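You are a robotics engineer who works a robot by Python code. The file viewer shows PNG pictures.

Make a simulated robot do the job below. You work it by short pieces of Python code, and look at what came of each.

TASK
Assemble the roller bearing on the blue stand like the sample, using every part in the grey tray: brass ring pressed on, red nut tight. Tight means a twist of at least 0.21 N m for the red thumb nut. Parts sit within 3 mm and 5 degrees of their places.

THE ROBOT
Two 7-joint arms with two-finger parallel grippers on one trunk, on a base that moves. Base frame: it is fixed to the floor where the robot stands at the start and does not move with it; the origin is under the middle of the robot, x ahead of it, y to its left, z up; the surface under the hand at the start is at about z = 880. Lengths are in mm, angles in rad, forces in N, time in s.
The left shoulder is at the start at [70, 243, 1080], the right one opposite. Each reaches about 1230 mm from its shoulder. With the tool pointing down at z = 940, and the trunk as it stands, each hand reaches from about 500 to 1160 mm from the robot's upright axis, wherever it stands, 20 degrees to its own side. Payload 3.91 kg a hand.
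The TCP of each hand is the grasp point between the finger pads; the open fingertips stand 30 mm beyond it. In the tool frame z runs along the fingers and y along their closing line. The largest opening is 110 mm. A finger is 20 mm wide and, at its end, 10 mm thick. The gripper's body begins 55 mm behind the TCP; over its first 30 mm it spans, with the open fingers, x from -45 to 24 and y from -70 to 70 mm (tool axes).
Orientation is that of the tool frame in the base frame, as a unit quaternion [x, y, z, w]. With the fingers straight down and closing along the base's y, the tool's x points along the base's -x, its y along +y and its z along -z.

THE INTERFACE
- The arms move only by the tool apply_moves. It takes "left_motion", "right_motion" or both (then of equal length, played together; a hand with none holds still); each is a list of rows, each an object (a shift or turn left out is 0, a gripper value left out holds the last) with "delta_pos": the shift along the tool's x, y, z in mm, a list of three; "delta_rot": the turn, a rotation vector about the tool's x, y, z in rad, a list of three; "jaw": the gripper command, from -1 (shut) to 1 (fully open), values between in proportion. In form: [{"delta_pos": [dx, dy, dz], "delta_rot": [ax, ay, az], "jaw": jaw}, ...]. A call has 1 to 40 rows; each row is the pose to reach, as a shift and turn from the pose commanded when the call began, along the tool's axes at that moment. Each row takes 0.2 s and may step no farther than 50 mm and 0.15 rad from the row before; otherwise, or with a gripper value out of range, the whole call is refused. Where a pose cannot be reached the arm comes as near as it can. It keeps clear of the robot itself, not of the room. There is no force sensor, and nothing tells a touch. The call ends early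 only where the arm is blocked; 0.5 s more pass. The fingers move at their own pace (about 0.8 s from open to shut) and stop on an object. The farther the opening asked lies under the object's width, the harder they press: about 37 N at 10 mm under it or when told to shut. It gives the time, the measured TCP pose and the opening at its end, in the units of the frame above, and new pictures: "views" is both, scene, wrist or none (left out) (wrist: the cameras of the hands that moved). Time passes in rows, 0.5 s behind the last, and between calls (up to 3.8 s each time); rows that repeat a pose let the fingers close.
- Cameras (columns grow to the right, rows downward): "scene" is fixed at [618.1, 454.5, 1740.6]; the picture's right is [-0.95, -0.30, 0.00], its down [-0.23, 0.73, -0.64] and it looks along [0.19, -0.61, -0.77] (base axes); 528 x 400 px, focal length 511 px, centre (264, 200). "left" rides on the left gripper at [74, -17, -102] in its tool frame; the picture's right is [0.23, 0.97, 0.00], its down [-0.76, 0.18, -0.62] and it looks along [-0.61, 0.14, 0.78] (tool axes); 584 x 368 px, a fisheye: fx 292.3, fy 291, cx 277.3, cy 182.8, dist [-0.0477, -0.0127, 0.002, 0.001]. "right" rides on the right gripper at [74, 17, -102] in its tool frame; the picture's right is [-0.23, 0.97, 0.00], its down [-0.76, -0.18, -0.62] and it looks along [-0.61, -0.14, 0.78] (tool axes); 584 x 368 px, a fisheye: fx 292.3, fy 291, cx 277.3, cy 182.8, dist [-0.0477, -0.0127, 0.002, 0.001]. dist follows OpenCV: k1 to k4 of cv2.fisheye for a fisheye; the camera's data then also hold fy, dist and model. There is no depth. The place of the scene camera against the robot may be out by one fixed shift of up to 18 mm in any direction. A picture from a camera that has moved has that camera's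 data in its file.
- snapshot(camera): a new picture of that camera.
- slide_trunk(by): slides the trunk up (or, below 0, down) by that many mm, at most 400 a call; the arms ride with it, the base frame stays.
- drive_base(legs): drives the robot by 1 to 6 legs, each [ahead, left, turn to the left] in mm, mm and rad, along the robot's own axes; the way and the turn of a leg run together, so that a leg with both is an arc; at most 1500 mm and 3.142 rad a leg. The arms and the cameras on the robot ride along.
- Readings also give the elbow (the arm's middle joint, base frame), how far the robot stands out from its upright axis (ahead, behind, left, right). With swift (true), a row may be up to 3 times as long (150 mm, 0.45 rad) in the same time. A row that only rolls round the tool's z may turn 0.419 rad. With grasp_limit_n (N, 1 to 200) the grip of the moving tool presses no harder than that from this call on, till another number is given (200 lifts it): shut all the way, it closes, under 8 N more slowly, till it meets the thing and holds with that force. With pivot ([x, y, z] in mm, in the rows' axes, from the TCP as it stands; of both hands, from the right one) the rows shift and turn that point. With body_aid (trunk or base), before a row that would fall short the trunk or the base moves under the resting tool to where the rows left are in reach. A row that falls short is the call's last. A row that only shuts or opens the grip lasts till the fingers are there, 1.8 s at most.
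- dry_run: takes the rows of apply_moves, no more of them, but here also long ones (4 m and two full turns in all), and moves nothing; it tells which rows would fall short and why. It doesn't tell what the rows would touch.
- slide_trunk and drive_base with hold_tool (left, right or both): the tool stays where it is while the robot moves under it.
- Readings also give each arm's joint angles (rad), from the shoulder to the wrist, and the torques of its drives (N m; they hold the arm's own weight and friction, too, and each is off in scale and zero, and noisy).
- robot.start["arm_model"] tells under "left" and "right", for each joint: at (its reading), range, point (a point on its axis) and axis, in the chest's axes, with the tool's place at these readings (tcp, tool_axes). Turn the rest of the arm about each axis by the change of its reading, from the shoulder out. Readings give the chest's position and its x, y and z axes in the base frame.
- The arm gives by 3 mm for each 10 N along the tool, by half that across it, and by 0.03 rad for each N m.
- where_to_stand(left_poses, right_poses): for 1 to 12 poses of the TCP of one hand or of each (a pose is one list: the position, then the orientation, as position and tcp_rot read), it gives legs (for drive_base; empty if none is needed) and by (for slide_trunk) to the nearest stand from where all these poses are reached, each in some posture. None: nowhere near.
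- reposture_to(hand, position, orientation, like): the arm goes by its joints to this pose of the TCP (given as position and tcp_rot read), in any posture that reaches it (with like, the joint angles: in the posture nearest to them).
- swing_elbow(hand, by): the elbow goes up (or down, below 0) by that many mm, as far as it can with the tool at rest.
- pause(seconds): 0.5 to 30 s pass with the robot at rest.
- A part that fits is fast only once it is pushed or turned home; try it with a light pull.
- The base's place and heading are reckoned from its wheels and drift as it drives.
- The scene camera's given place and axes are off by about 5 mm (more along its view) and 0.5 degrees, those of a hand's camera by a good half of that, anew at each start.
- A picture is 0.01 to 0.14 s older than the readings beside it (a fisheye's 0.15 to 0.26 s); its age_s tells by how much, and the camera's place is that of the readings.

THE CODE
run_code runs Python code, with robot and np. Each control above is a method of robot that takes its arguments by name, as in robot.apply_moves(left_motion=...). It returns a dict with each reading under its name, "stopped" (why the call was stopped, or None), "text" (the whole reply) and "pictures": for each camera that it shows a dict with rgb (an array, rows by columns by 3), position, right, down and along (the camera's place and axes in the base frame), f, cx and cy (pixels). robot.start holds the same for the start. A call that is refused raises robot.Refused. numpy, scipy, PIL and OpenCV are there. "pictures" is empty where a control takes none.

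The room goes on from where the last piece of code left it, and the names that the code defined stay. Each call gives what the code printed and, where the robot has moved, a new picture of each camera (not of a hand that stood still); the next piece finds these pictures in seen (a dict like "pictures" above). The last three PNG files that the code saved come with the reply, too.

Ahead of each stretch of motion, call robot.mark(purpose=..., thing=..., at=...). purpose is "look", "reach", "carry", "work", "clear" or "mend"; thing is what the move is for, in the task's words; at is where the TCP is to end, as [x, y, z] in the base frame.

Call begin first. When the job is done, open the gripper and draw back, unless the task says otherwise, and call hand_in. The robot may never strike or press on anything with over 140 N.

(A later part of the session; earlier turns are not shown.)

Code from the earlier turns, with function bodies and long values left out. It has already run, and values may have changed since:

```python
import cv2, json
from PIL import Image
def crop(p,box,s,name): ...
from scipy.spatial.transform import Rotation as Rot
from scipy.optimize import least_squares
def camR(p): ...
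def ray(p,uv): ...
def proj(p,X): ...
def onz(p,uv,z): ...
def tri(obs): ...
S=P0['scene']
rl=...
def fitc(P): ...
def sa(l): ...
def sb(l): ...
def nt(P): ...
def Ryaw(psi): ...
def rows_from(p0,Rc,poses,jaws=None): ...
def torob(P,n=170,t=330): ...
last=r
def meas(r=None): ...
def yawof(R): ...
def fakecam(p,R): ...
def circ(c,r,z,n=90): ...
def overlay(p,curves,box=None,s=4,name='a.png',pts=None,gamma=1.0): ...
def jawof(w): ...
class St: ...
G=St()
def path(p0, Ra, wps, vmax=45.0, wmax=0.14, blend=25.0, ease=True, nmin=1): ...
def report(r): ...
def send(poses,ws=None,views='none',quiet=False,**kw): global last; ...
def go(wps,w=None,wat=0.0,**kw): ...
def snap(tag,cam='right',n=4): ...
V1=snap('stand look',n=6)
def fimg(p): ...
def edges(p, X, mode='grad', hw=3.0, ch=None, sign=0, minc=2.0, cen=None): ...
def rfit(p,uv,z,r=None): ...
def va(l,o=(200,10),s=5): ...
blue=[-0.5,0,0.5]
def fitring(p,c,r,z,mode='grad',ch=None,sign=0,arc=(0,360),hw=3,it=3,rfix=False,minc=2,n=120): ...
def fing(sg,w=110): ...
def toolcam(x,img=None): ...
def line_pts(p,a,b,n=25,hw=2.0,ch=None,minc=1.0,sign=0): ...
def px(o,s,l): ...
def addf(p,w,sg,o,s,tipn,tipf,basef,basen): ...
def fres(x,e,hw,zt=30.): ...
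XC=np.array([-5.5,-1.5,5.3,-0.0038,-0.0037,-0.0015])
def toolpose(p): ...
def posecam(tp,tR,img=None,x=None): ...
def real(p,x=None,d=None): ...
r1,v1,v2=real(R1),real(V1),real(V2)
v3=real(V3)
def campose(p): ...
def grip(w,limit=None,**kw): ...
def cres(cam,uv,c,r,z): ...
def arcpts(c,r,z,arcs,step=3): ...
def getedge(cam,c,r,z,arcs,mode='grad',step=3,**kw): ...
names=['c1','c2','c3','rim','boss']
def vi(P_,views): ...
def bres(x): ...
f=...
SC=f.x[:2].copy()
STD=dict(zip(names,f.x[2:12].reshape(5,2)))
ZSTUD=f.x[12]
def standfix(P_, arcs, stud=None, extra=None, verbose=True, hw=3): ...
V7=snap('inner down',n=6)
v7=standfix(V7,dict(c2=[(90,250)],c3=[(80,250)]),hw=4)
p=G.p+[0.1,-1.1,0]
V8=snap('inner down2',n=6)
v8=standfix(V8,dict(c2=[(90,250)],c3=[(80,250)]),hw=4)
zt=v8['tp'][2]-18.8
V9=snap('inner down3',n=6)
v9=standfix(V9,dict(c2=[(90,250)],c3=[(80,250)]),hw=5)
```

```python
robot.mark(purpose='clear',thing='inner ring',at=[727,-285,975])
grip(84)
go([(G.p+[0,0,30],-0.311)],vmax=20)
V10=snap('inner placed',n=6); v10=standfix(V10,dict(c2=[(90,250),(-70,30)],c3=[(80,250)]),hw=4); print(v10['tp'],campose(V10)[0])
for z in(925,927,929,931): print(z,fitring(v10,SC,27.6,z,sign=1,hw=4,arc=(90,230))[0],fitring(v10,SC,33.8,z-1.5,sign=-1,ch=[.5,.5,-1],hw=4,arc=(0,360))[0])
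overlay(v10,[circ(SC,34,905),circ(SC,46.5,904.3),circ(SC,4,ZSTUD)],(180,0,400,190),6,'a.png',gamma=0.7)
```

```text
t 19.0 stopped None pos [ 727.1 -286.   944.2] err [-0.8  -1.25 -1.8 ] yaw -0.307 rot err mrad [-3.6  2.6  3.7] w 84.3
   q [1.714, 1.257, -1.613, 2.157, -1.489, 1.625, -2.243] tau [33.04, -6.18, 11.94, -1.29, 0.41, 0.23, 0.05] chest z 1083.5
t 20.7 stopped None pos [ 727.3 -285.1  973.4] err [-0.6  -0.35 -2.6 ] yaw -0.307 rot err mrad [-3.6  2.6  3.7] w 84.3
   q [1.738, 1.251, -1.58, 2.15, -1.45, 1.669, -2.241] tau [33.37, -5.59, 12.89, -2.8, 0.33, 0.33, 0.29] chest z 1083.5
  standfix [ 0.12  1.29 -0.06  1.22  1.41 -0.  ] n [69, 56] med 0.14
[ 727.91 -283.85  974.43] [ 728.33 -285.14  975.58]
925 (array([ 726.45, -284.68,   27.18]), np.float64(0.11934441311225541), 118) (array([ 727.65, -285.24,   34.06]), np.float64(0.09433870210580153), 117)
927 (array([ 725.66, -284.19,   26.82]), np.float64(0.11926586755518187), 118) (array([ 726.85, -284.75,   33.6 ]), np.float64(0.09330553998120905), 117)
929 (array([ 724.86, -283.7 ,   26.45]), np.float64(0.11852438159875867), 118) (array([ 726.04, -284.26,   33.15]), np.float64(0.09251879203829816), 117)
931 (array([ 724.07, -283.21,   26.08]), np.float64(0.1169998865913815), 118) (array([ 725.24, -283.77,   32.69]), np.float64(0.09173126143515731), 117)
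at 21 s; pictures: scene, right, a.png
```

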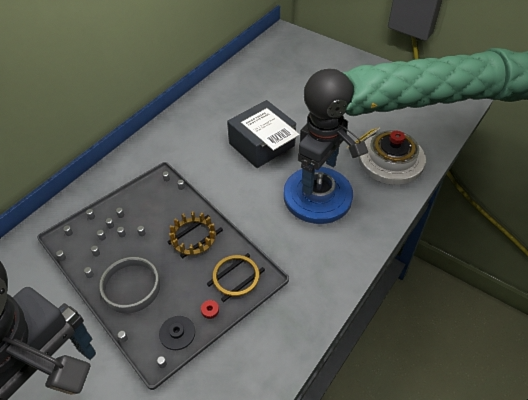

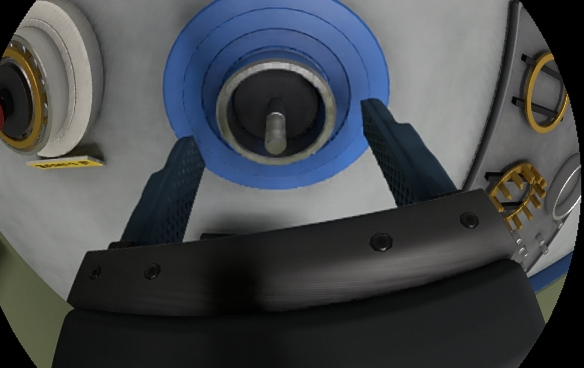

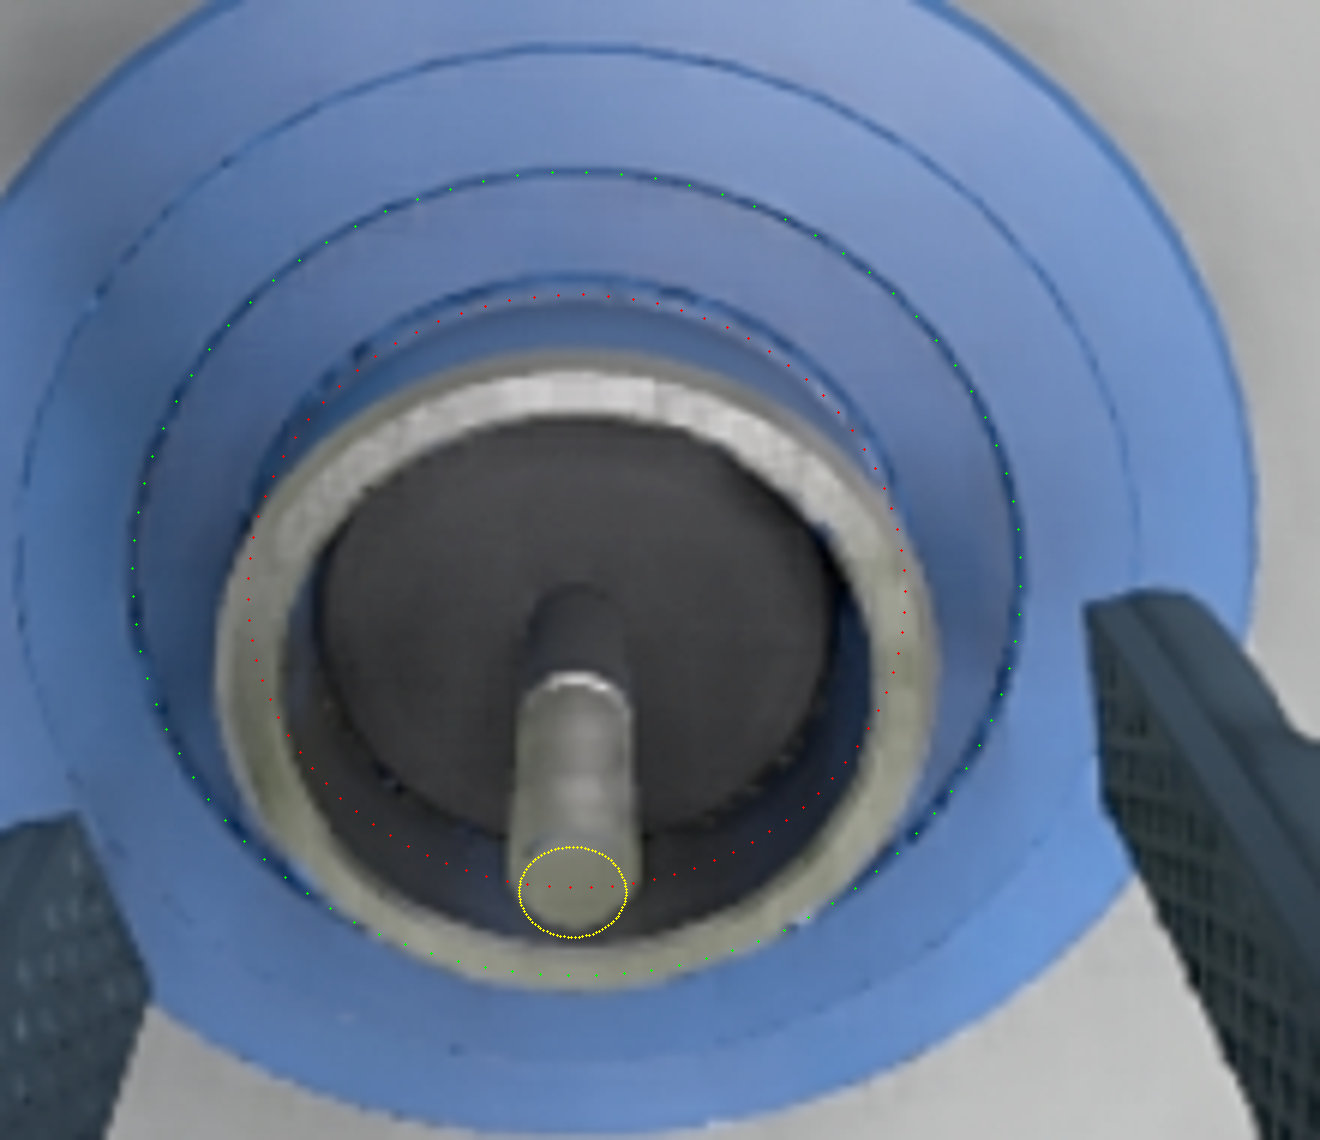

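```python
def look(tag,n=4,t=0.5):
    global last
    last=robot.pause(seconds=t)
    P_=snap(tag,n=n); return P_
V11=look('inner placed2',6); report(last)
v11=standfix(V11,dict(c2=[(90,250),(-70,30)],c3=[(80,250)]),hw=4); print(v11['tp'],campose(V11)[0])
print(Rot.from_matrix(campose(V11)[1]@G.R.T).as_rotvec()*1e3,Rot.from_matrix(campose(V10)[1]@G.R.T).as_rotvec()*1e3)
print(cv2.phaseCorrelate(V10['f32'][0:95,180:360,2].copy(),V11['f32'][0:95,180:360,2].copy()))
for z in(925,927): print(z,fitring(v11,SC,27.6,z,sign=1,hw=4,arc=(90,230))[0],fitring(v11,SC,33.8,z-1.5,sign=-1,ch=[.5,.5,-1],hw=4,arc=(0,360))[0])
# sample stack from the look picture
v1b=real(V1,XC,f.x[19:25]); o=(20,30)
sm=dict(rim=[(182,460),(300,205),(520,118),(760,185),(950,400),(1030,620),(1038,760)],c3=[(340,305),(540,242),(720,320),(850,470),(915,640),(910,780),(850,915)],
 obot=[(380,315),(500,287),(650,330),(780,450),(860,620),(872,740)],otop=[(165,600),(230,430),(400,352),(560,400),(720,560),(805,800),(760,990),(600,1092),(450,1060)],
 btopo=[(190,680),(250,510),(400,447),(560,520),(680,680),(725,860),(670,1010),(550,1055)],btopi=[(228,690),(280,550),(400,497),(540,570),(640,700),(678,860),(630,985),(540,1015)],
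 cap=[(245,690),(300,585),(400,542),(520,600),(600,710),(632,850),(590,960),(520,1000)],nuttop=[(212,870),(240,812),(290,797),(370,850),(415,950),(385,1010),(340,1025),(260,975)],
 nutbot=[(290,755),(340,742),(400,775),(445,835),(457,890)],bossbot=[(360,712),(400,698),(460,730),(497,800),(480,848)])
c3=rfit(v1b,va(sm['c3'],o,7),904.8); print('c3',c3)
cs=c3[0][:2]
for k,l in sm.items():
    uv=va(l,o,7); g=least_squares(lambda x:cres(v1b,uv,cs,x[0],x[1]),[40,920]); print(k,g.x,np.std(g.fun).round(2))
```

```text
t 21.2 stopped None pos [ 726.8 -285.4  973.8] err [-1.1  -0.65 -2.2 ] yaw -0.307 rot err mrad [-3.6  2.6  3.7] w 84.3
   q [1.738, 1.251, -1.578, 2.15, -1.45, 1.669, -2.241] tau [33.66, -8.05, 13.01, -2.3, 0.15, 0.31, 0.23] chest z 1083.5
  standfix [-0.04  1.24 -0.03  1.1   1.   -0.  ] n [71, 57] med 0.14
[ 727.25 -284.21  974.85] [ 727.82 -285.44  975.97]
[-2.21  1.7   3.1 ] [-2.26  1.63  3.22]
((0.9308744686159542, 0.46732813251367844), 0.9150082791293109)
925 (array([ 726.72, -284.67,   27.4 ]), np.float64(0.14959556314176226), 120) (array([ 727.74, -285.25,   34.08]), np.float64(0.07781719763244865), 120)
927 (array([ 725.91, -284.19,   27.03]), np.float64(0.1477028144050756), 120) (array([ 726.93, -284.76,   33.63]), np.float64(0.07694439527606889), 120)
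c3 (array([ 590.25, -439.42,   58.26]), np.float64(0.06697529682128334), 7)
rim [ 73.91 902.38] 0.4
c3 [ 58.29 904.68] 0.22
obot [ 53.39 907.8 ] 0.1
otop [ 53.2  929.59] 0.34
btopo [ 43.74 934.31] 0.67
btopi [ 37.02 934.25] 1.0
cap [ 32.11 935.94] 0.93
nuttop [ 15.71 964.  ] 0.56
nutbot [ 357811.77 -317270.06] 4.8
bossbot [ 291153.93 -275703.31] 4.58
at 21 s; pictures: scene
```

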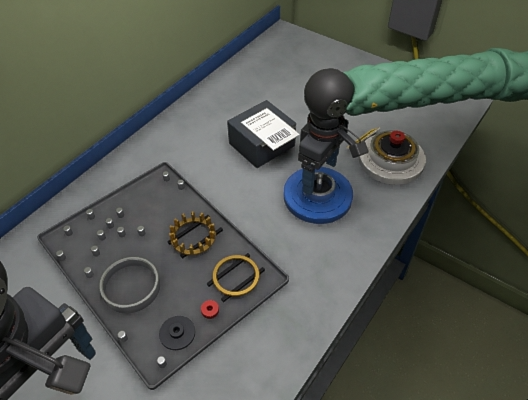

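```python
def rect(cam,c,z,half=55,s=8,gamma=0.8,raw=False,rot=0.):
    n=int(2*half*s); g=(np.arange(n)+0.5)/s-half
    A,B=np.meshgrid(g,g) # picture right = +x', down = -y'
    ca,sa_=np.cos(rot),np.sin(rot)
    X=np.c_[c[0]+ca*A.ravel()+sa_*B.ravel(),c[1]+sa_*A.ravel()-ca*B.ravel(),np.full(n*n,z)]
    uv=proj(cam,X).astype(np.float32)
    I=cv2.remap(fimg(cam),uv[:,0].reshape(n,n),uv[:,1].reshape(n,n),cv2.INTER_CUBIC)
    if raw: return I
    return (255*np.clip(I/255,0,1)**gamma).astype(np.uint8)
def drawxy(I,P,c,half,s,col=(255,0,0),rot=0.,rad=1):
    ca,sa_=np.cos(rot),np.sin(rot)
    for q in np.atleast_2d(P):
        dx,dy=q[0]-c[0],q[1]-c[1]; a=ca*dx+sa_*dy; b=sa_*dx-ca*dy
        cv2.circle(I,(int(round((a+half)*s-0.5)),int(round((b+half)*s-0.5))),rad,col,-1)
o=(190,0)
post=[(548,372),(727,375),(885,452),(975,572),(985,722),(935,858),(830,958),(690,1008),(540,1003),(402,955),(298,850),(258,715),(283,558),(400,440)]
post=va(post,o,6)
for z in(910,914,918): print(z,rfit(v2,post,z))
bi=va([(600,361),(660,362),(790,405),(900,550),(912,610),(610,893),(500,876),(730,870),(385,795),(830,805),(325,600),(455,405)],o,6)
bo=va([(600,287),(660,287),(800,328),(460,322),(610,950),(500,933),(730,928),(385,865),(247,600)],o,6)
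for z in(890,893,896): print(z,rfit(v2,bi,z),rfit(v2,bo,z))
print(fitring(r1,(940,-100),45,894,ch=[1,0,-1],sign=-1,hw=5,arc=(150,290))[0])
I=rect(v2,rfit(v2,post,914)[0],914,half=52,s=11); Image.fromarray(I).save('a.png')
```

```text
910 (array([ 946.89, -104.32,   42.76]), np.float64(0.2585192372633678), 14)
914 (array([ 945.08, -103.55,   41.82]), np.float64(0.25233151026715106), 14)
918 (array([ 943.27, -102.79,   40.88]), np.float64(0.24615392584390605), 14)
890 (array([ 946.1 , -103.84,   37.23]), np.float64(0.07474219377319358), 12) (array([ 946.  , -103.83,   46.49]), np.float64(0.1321856214999002), 9)
893 (array([ 944.89, -103.33,   36.67]), np.float64(0.07374321128211392), 12) (array([ 944.8 , -103.32,   45.8 ]), np.float64(0.12900947005897478), 9)
896 (array([ 943.69, -102.82,   36.12]), np.float64(0.07275026247579319), 12) (array([ 943.59, -102.82,   45.11]), np.float64(0.1258734234035117), 9)
(array([ 942.1 , -101.49,   45.42]), np.float64(0.22109749828694092), 120)
at 21 s; pictures: a.png
```

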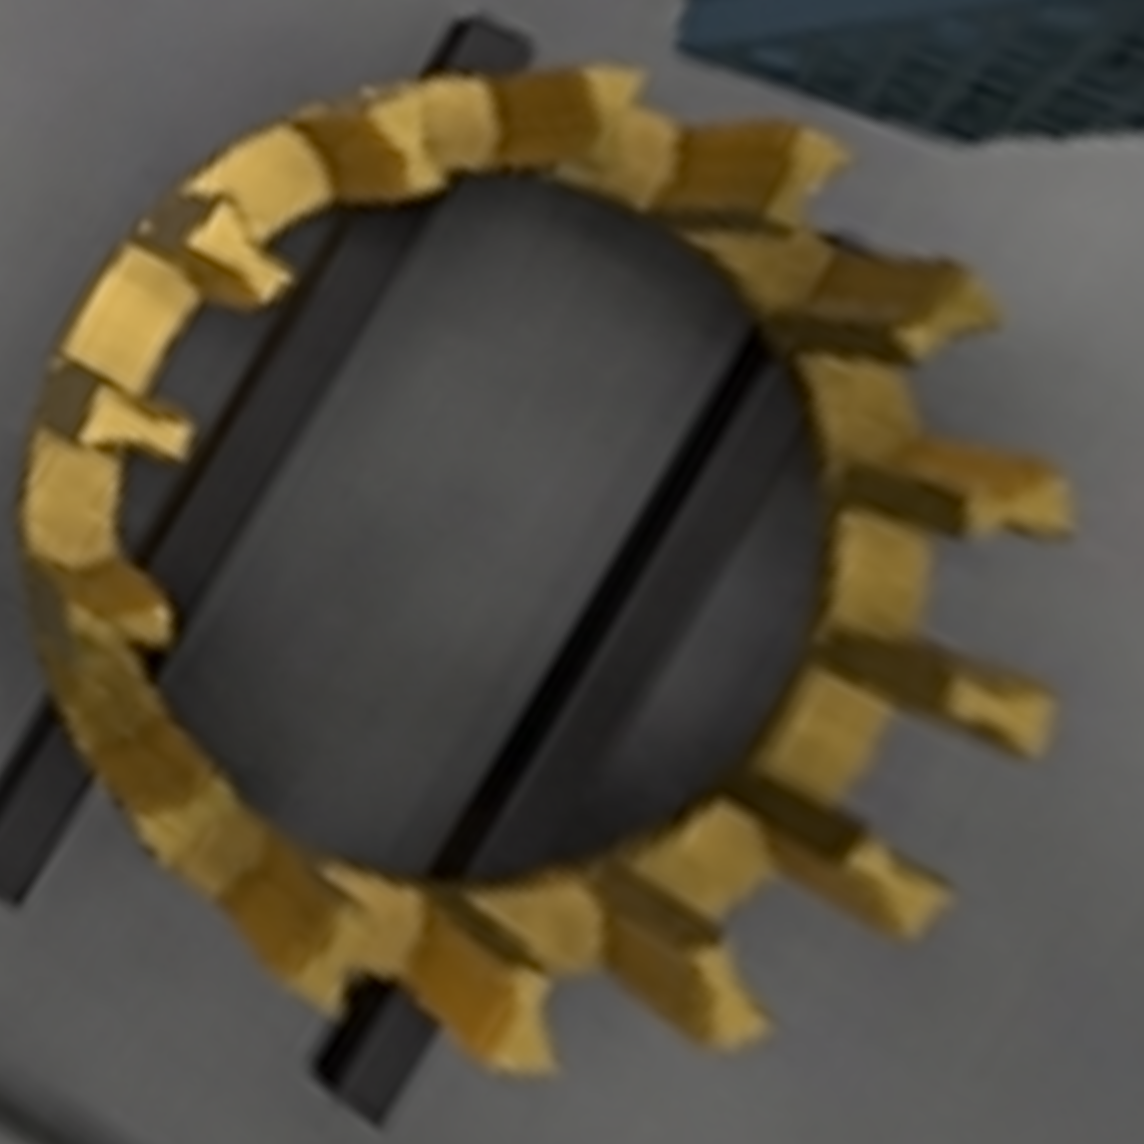

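```python
Bo=np.array([-0.8,-0.5,-1.8])
CG=np.array([943.5,-102.8]); yc=-0.524-0.004
robot.mark(purpose='reach',thing='brass cage',at=[*CG,927])
go([(G.p+[0,0,38],-0.32),(np.array([*CG,992])-Bo,yc),(np.array([*CG,927.5])-Bo,yc)],w=103,wat=0.9,blend=22,vmax=40)
V12=look('at cage',5); v12=real(V12); print(v12['tp'],campose(V12)[0],V12['tp'])
def postpts(c,ph,z,ri=36.1,ro=45.1,Rp=41.2,rp=7.7,n=14):
    out=[]
    for k in range(n):
        a=ph+2*np.pi*k/n; pts=[]
        for rr in np.linspace(ri,ro,7):
            h=np.pi/n-np.arccos(np.clip((rr*rr+Rp*Rp-rp*rp)/(2*rr*Rp),-1,1))
            pts+=[(rr,a+h),(rr,a-h)]
        out+=[(c[0]+r_*np.cos(b),c[1]+r_*np.sin(b),z) for r_,b in pts]
    return np.array(out)
overlay(v12,[postpts(CG,np.radians(60),917.5),circ(CG,36.1,896)],(160,40,410,240),5,'a.png',gamma=0.8)
```

```text
t 24.5 stopped None pos [ 944.1 -105.3  929.8] err [-0.2 -3.   0.5] yaw -0.526 rot err mrad [ 3.3 -3.   2.2] w 103.4
   q [1.696, 0.719, -1.642, 1.826, -1.485, 1.55, -1.824] tau [52.06, -4.14, 14.39, -2.4, 0.33, 0.1, 0.18] chest z 1077.7
[ 944.71 -105.66  929.16] [ 945.31 -106.09  928.99] [ 944.2 -105.3  929.4]
at 25 s; pictures: scene, right, a.png
```

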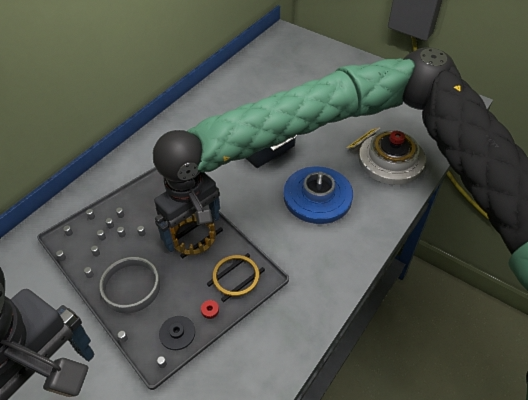

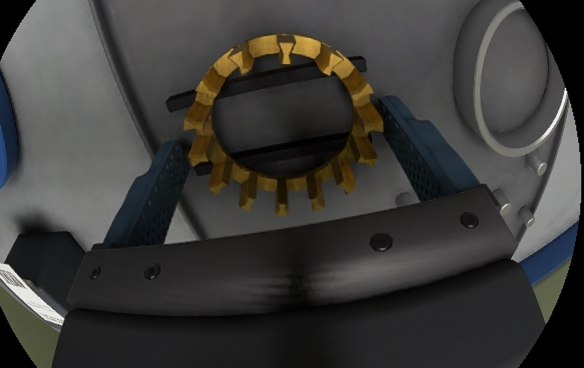

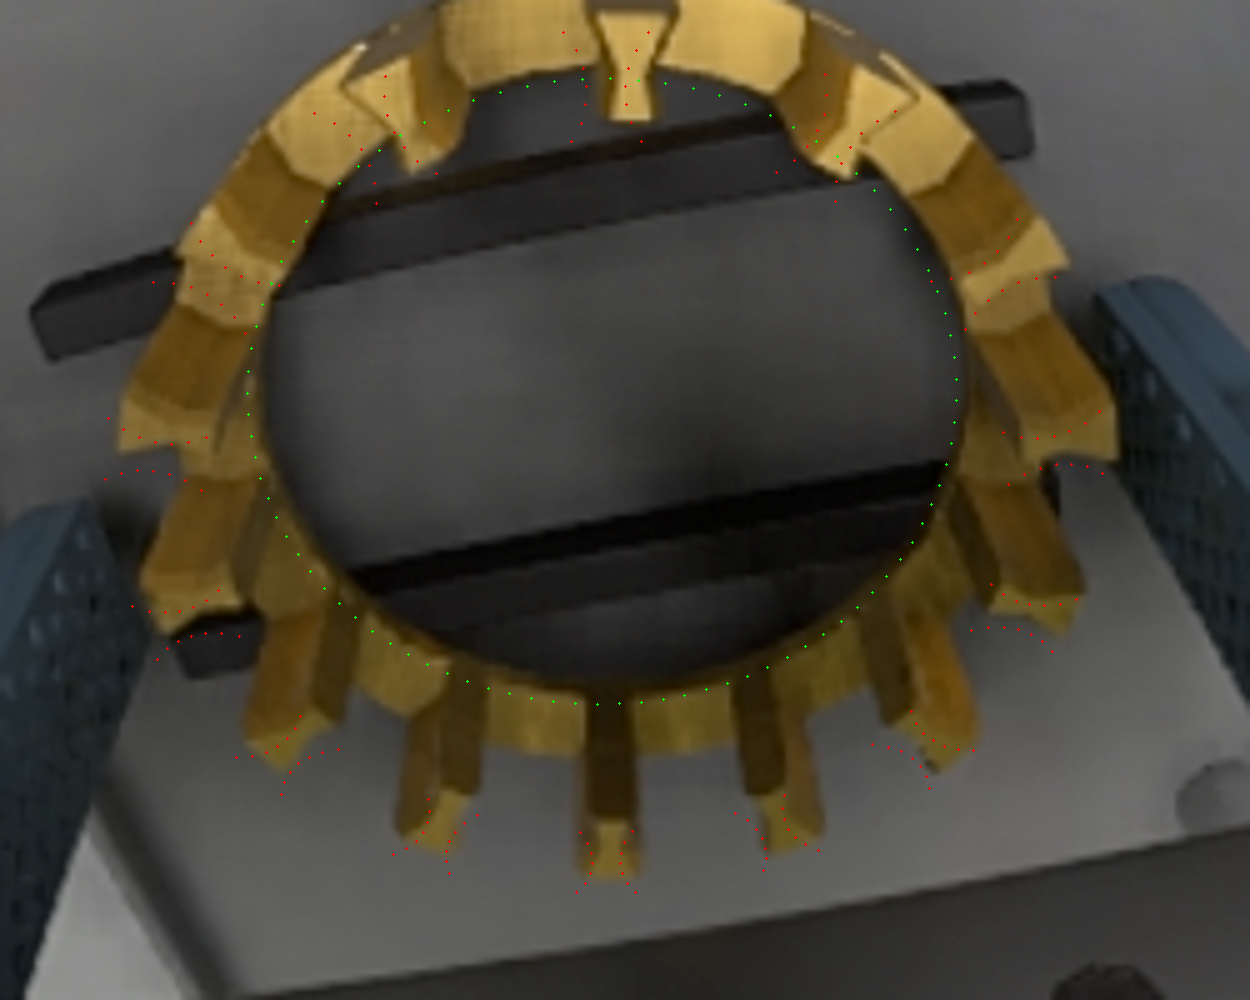

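```python
o=(160,40)
post12=va([(631,65),(865,118),(1015,265),(1068,432),(1035,605),(935,735),(787,822),(610,847),(433,820),(288,735),(195,605),(168,428),(230,258),(398,112)],o,5)
bi12=va([(530,72),(720,73),(890,178),(265,380),(968,380),(560,697),(680,693),(410,640),(815,635),(322,190)],o,5)
for z in(914,916,918): print(z,rfit(v12,post12,z),rfit(v2,post,z)[0])
for z in(894,896): print(z,rfit(v12,bi12,z),rfit(v2,bi,z)[0])
c=rfit(v12,post12,916.5)[0]
P=onz(v12,post12,916.5); an=np.arctan2(P[:,1]-c[1],P[:,0]-c[0]); ph=np.angle(np.mean(np.exp(14j*an)))/14; print(np.degrees(ph)+np.arange(0,4)*360/14)
I=rect(v12,c,916.5,half=50,s=12); drawxy(I,postpts(c,ph,916.5),c,50,12); Image.fromarray(I).save('a.png')
```

```text
914 (array([ 944.57, -102.05,   41.81]), np.float64(0.16154853592968266), 14) [ 945.08 -103.55   41.82]
916 (array([ 943.66, -101.28,   41.07]), np.float64(0.1590260011441984), 14) [ 944.18 -103.17   41.35]
918 (array([ 942.75, -100.51,   40.33]), np.float64(0.15650406549302787), 14) [ 943.27 -102.79   40.88]
894 (array([ 943.69, -101.63,   36.83]), np.float64(0.11537270166401115), 10) [ 944.49 -103.16   36.49]
896 (array([ 942.94, -100.98,   36.27]), np.float64(0.11642455074199987), 10) [ 943.69 -102.82   36.12]
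[ 7.69 33.4  59.12 84.83]
at 25 s; pictures: a.png
```

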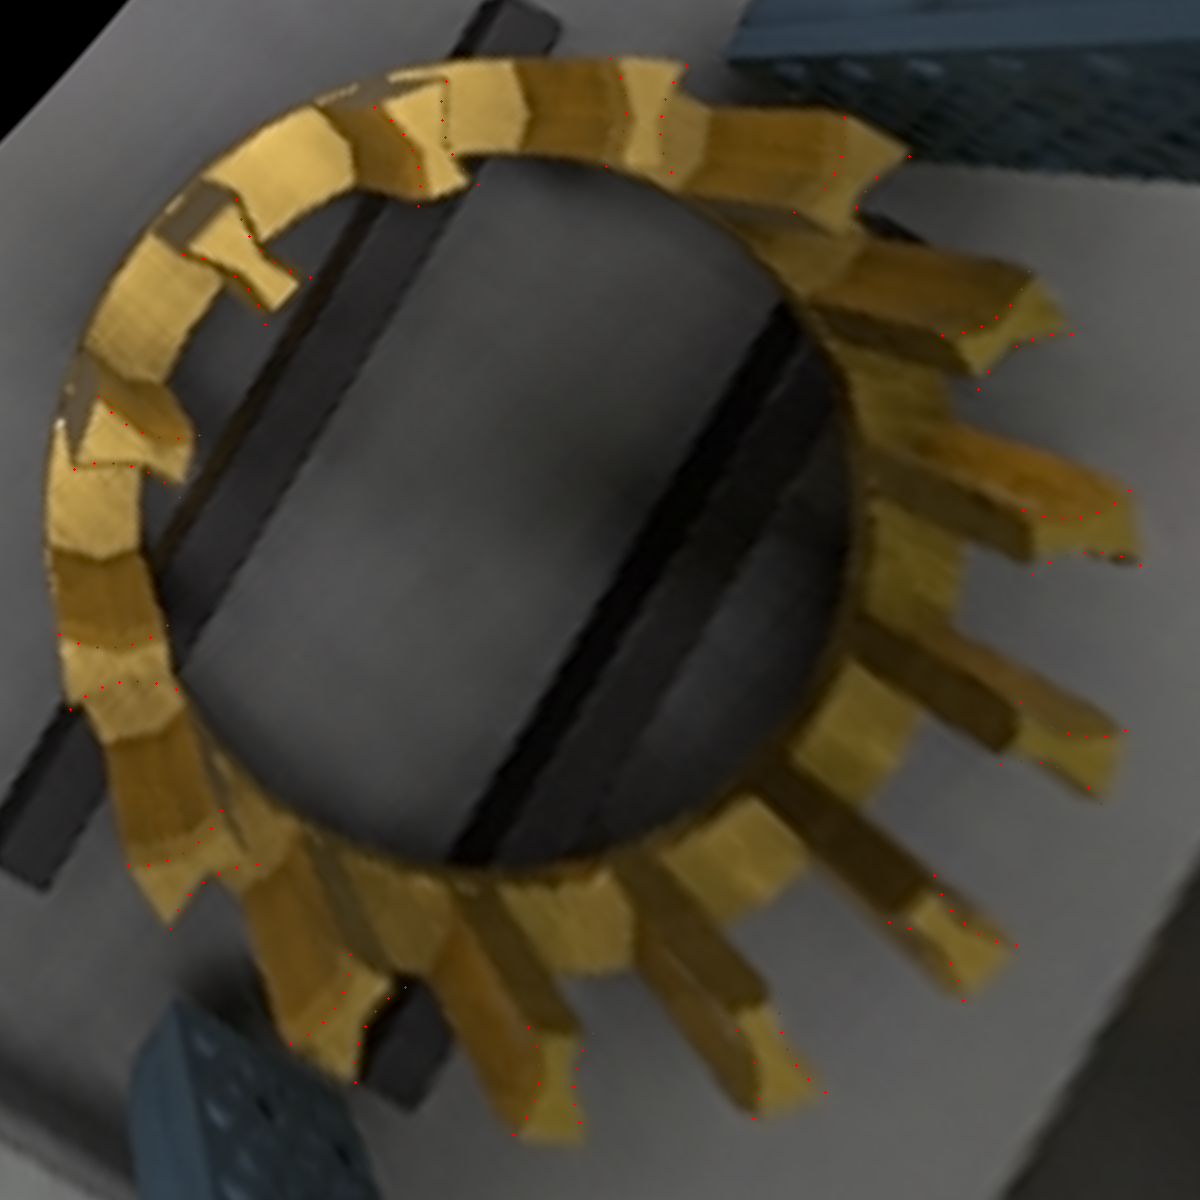

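```python
go([(G.p+[-1.3,4.5,-1.5],-0.54)],nmin=2,quiet=True)
grip(0,limit=18)
robot.mark(purpose='carry',thing='brass cage',at=[*SC,939])
p=G.p.copy()
go([(p+[0,0,50],-0.54),(np.array([*(SC+[50,42]),1014]),-0.54),(np.array([*(SC+[1,0.5]),1014]),-0.54),(np.array([*(SC+[1,0.5]),969]),-0.54)],blend=14,quiet=True)
V13=look('cage over stand',5); report(last)
v13=standfix(V13,dict(c2=[(100,200)],c3=[(70,230)],rim=[(-60,0)]),hw=4); print(v13['tp'],campose(V13)[0])
overlay(v13,[circ(SC,59.25,904.8),circ(SC,4,ZSTUD),circ(SC,32,925.5)],(150,0,420,230),5,'a.png',gamma=0.8)
```

```text
t 27.2 stopped None pos [ 942.7 -100.7  927.6] err [-0.3 -2.9 -0.2] yaw -0.537 rot err mrad [0.  0.  3.5] w 90.2
   q [1.695, 0.714, -1.642, 1.829, -1.485, 1.55, -1.805] tau [50.74, -3.41, 13.61, -2.16, 0.23, 0.43, 0.15] chest z 1077.7
t 30.8 stopped None pos [ 726.6 -284.1  966.5] err [-1.05  0.17 -2.5 ] yaw -0.537 rot err mrad [0.5 1.9 3.5] w 90.1
   q [1.782, 1.25, -1.635, 2.15, -1.445, 1.646, -2.014] tau [33.18, -9.81, 13.75, -3.39, 0.33, 0.26, 0.17] chest z 1078.5
  standfix [ 0.75  0.02  0.62  0.18 -0.13  0.  ] n [34, 54] med 0.1
[ 727.97 -283.74  967.49] [ 727.86 -283.36  967.22]
at 31 s; pictures: scene, right, a.png
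```

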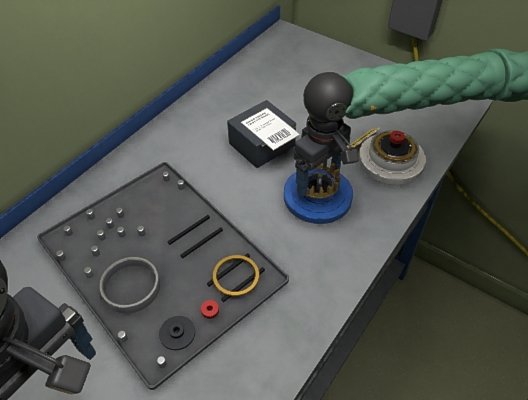

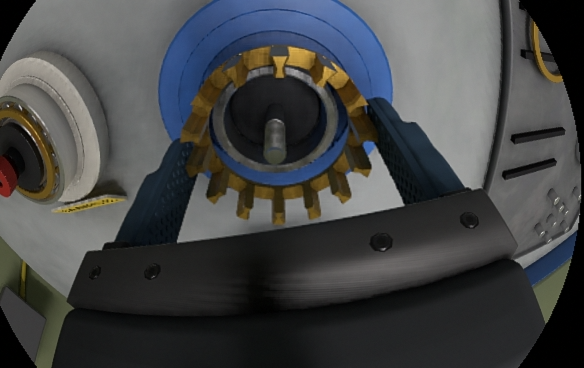

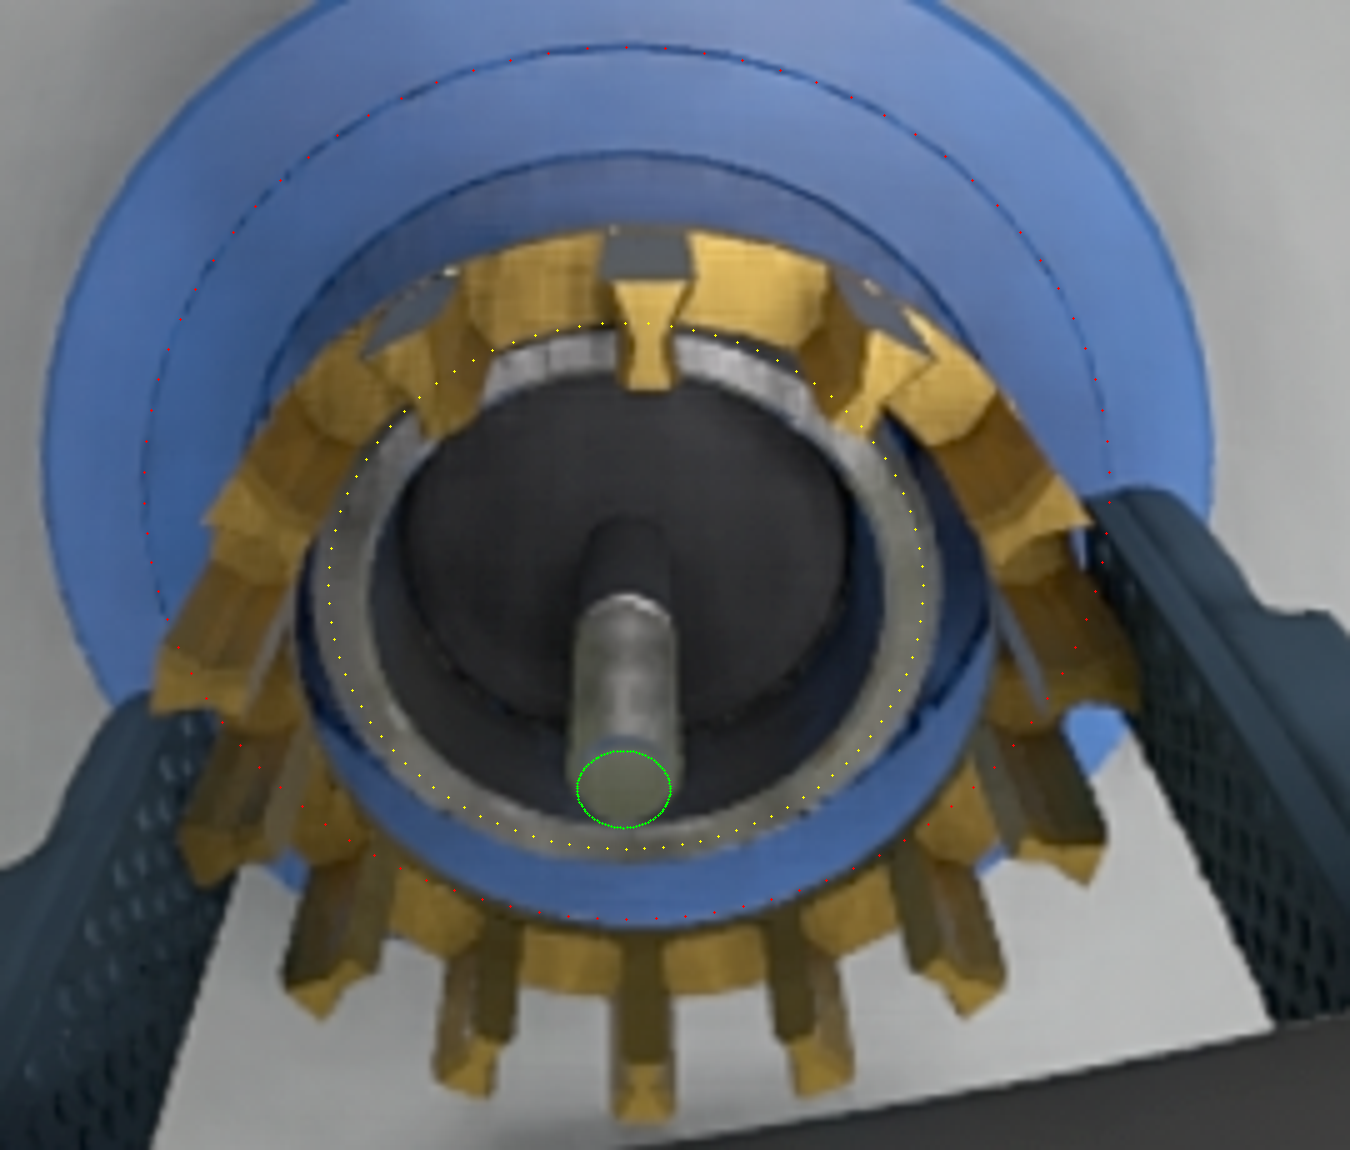

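```python
o=(150,0)
post13=va([(650,335),(884,383),(1040,525),(1090,690),(1060,857),(965,985),(820,1070),(643,1097),(468,1068),(325,988),(228,857),(203,690),(258,525),(415,385)],o,5)
bi13=va([(560,326),(740,328),(905,420),(296,640),(993,640),(570,932),(715,932),(430,885),(855,885)],o,5)
for z in(954,956,958): print(z,rfit(v13,post13,z))
for z in(934,936,938): print(z,rfit(v13,bi13,z))
```

```text
954 (array([ 730.37, -285.35,   41.91]), np.float64(0.23509540200953083), 14)
956 (array([ 729.41, -284.46,   41.16]), np.float64(0.23036156505244065), 14)
958 (array([ 728.46, -283.58,   40.41]), np.float64(0.2256741911803104), 14)
934 (array([ 729.26, -284.94,   36.83]), np.float64(0.13245493479794845), 9)
936 (array([ 728.47, -284.2 ,   36.27]), np.float64(0.13096669202174382), 9)
938 (array([ 727.67, -283.45,   35.71]), np.float64(0.12947526912711993), 9)
at 31 s; pictures: none, as the robot has not moved
```

```python
p=G.p+[-2.0,-0.55,0]
go([(p+[0,0,-3],-0.54),(p+[0,0,-29.5],-0.54)],vmax=8,blend=0,quiet=True)
V14=look('cage down',5); report(last)
v14=standfix(V14,dict(c3=[(70,230)],rim=[(-60,0)]),hw=4); print(v14['tp'],campose(V14)[0])
print(cv2.phaseCorrelate(V13['f32'][45:80,230:330,0].copy(),V14['f32'][45:80,230:330,0].copy()))
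for z in(v14['tp'][2]-11.3,): print(z,rfit(v14,post13,z))
for z in(v14['tp'][2]-31.5,): print(z,rfit(v14,bi13,z))
overlay(v14,[circ(SC,59.25,904.8),circ(SC,4,ZSTUD),circ(SC,32,925.5)],(150,0,420,230),5,'a.png',gamma=0.8,pts=post13)
```

```text
t 32.7 stopped None pos [ 725.9 -285.2  939.3] err [ 0.25 -0.38 -0.2 ] yaw -0.537 rot err mrad [0.5 1.9 3.5] w 90.1
   q [1.742, 1.26, -1.648, 2.161, -1.485, 1.609, -2.018] tau [31.36, -6.05, 11.96, -1.6, 0.14, -0.1, 0.15] chest z 1078.6
  standfix [-0.41  0.66  0.16  0.63 -0.24  0.  ] n [52, 18] med 0.13
[ 725.73 -284.63  939.04] [ 726.45 -285.29  938.43]
((0.05124293900627919, 0.07934014757335817), 0.8244296058019003)
927.7377490634437 (array([ 727.09, -285.26,   41.09]), np.float64(0.2329618339567574), 14)
907.5377490634437 (array([ 726.24, -285.08,   36.27]), np.float64(0.1302020940923967), 9)
at 33 s; pictures: scene, right, a.png
```

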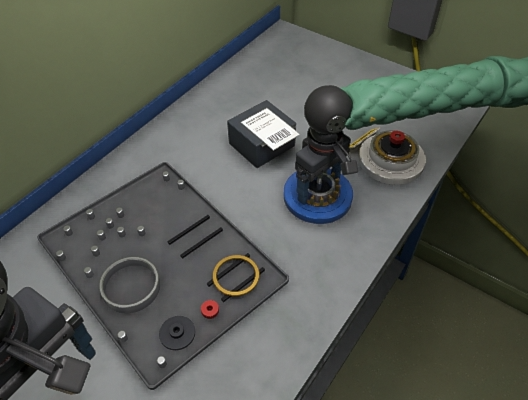

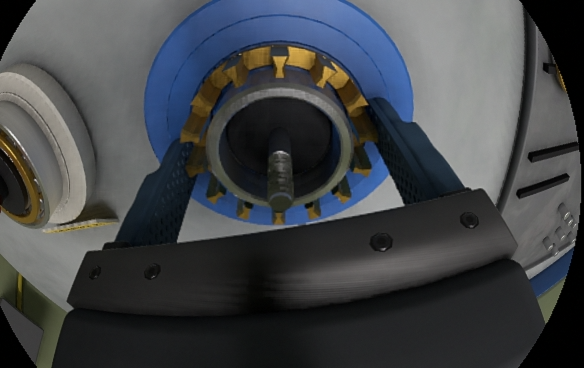

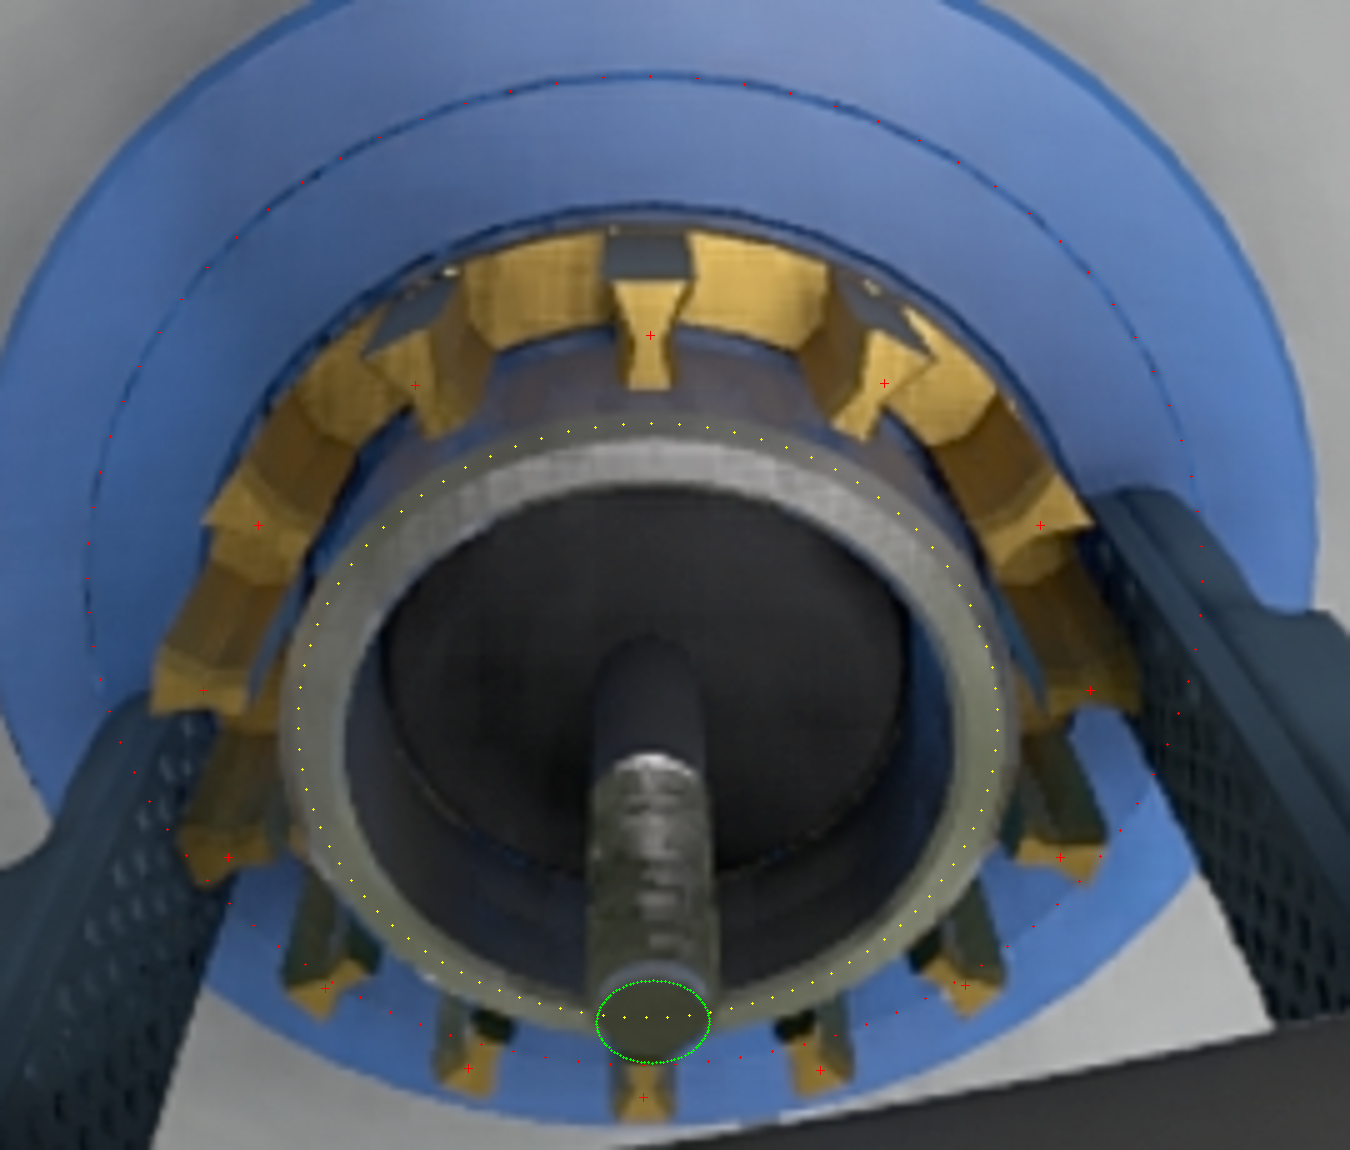

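```python
robot.mark(purpose='clear',thing='brass cage',at=[*SC,975])
grip(104,quiet=True)
go([(G.p+[0,0,36],-0.54)],vmax=20,quiet=True)
V15=look('cage placed',6); report(last)
v15=standfix(V15,dict(c3=[(70,230)],rim=[(-60,0)]),hw=4); print(v15['tp'],campose(V15)[0])
overlay(v15,[postpts(SC,np.radians(59.06),927.7)],(170,0,390,200),6,'a.png',gamma=0.8)
ZR=904.3
RS=onz(S,[(30+u/4,150+v/4) for u,v in rl],ZR)[:,:2]
def rollerfit(cam,c,z=ZR,r=6.0,hw=4):
    f_,uv=fitring(cam,c,r,z,sign=-1,hw=hw,n=40,minc=3); return f_
kn={}
for i,uv in {1:(169.4,105.9),8:(394.9,32.1),7:(433.8,77.9),3:(429.8,126.4),4:(465,111.5),6:(498.5,85.3),10:(532.5,54.5),2:(483.5,175),5:(526.5,133)}.items():
    f_=rollerfit(v3,onz(v3,uv,ZR)[0],hw=2.5); kn[i]=f_[0][:2]; print(i,f_,f_[0][:2]-RS[i])
```

```text
t 35.6 stopped None pos [ 724.7 -285.   975. ] err [-0.95 -0.18 -0.5 ] yaw -0.537 rot err mrad [2.5 1.4 3.5] w 104.3
   q [1.772, 1.257, -1.606, 2.154, -1.436, 1.662, -2.014] tau [32.14, -8.84, 12.67, -2.5, 0.14, 0.27, 0.21] chest z 1078.5
  standfix [-0.22  1.06  0.4   0.27 -0.52  0.01] n [54, 20] med 0.1
[ 724.72 -284.05  975.21] [ 725.29 -285.17  974.64]
1 (array([1021.29, -221.24,    6.55]), np.float64(0.1136321779893561), 40) [  2.46 -21.21]
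8 (array([1048.22,  -82.37,    6.  ]), np.float64(0.052708057530342245), 40) [  3.34 -24.13]
7 (array([1085.8 ,  -68.12,    6.25]), np.float64(0.05800223335626553), 40) [  2.95 -24.67]
3 (array([1118.95,  -81.14,    6.38]), np.float64(0.08538122202609921), 40) [10.07  7.06]
4 (array([1120.82,  -49.18,    6.34]), np.float64(0.12365730529717833), 40) [5.02 7.83]
6 (array([1112.9 ,  -11.39,    6.43]), np.float64(0.1326870010497121), 40) [-4.84 13.03]
10 (array([1100.61,   35.82,    6.46]), np.float64(0.18792996905633652), 40) [-8.96 22.02]
2 (array([1191.06,  -39.06,    6.67]), np.float64(0.21207289201880064), 40) [25.31 26.06]
5 (array([1171.65,   17.39,    6.34]), np.float64(0.12615715857605636), 24) [-15.75  30.71]
at 36 s; pictures: scene, right, a.png
```

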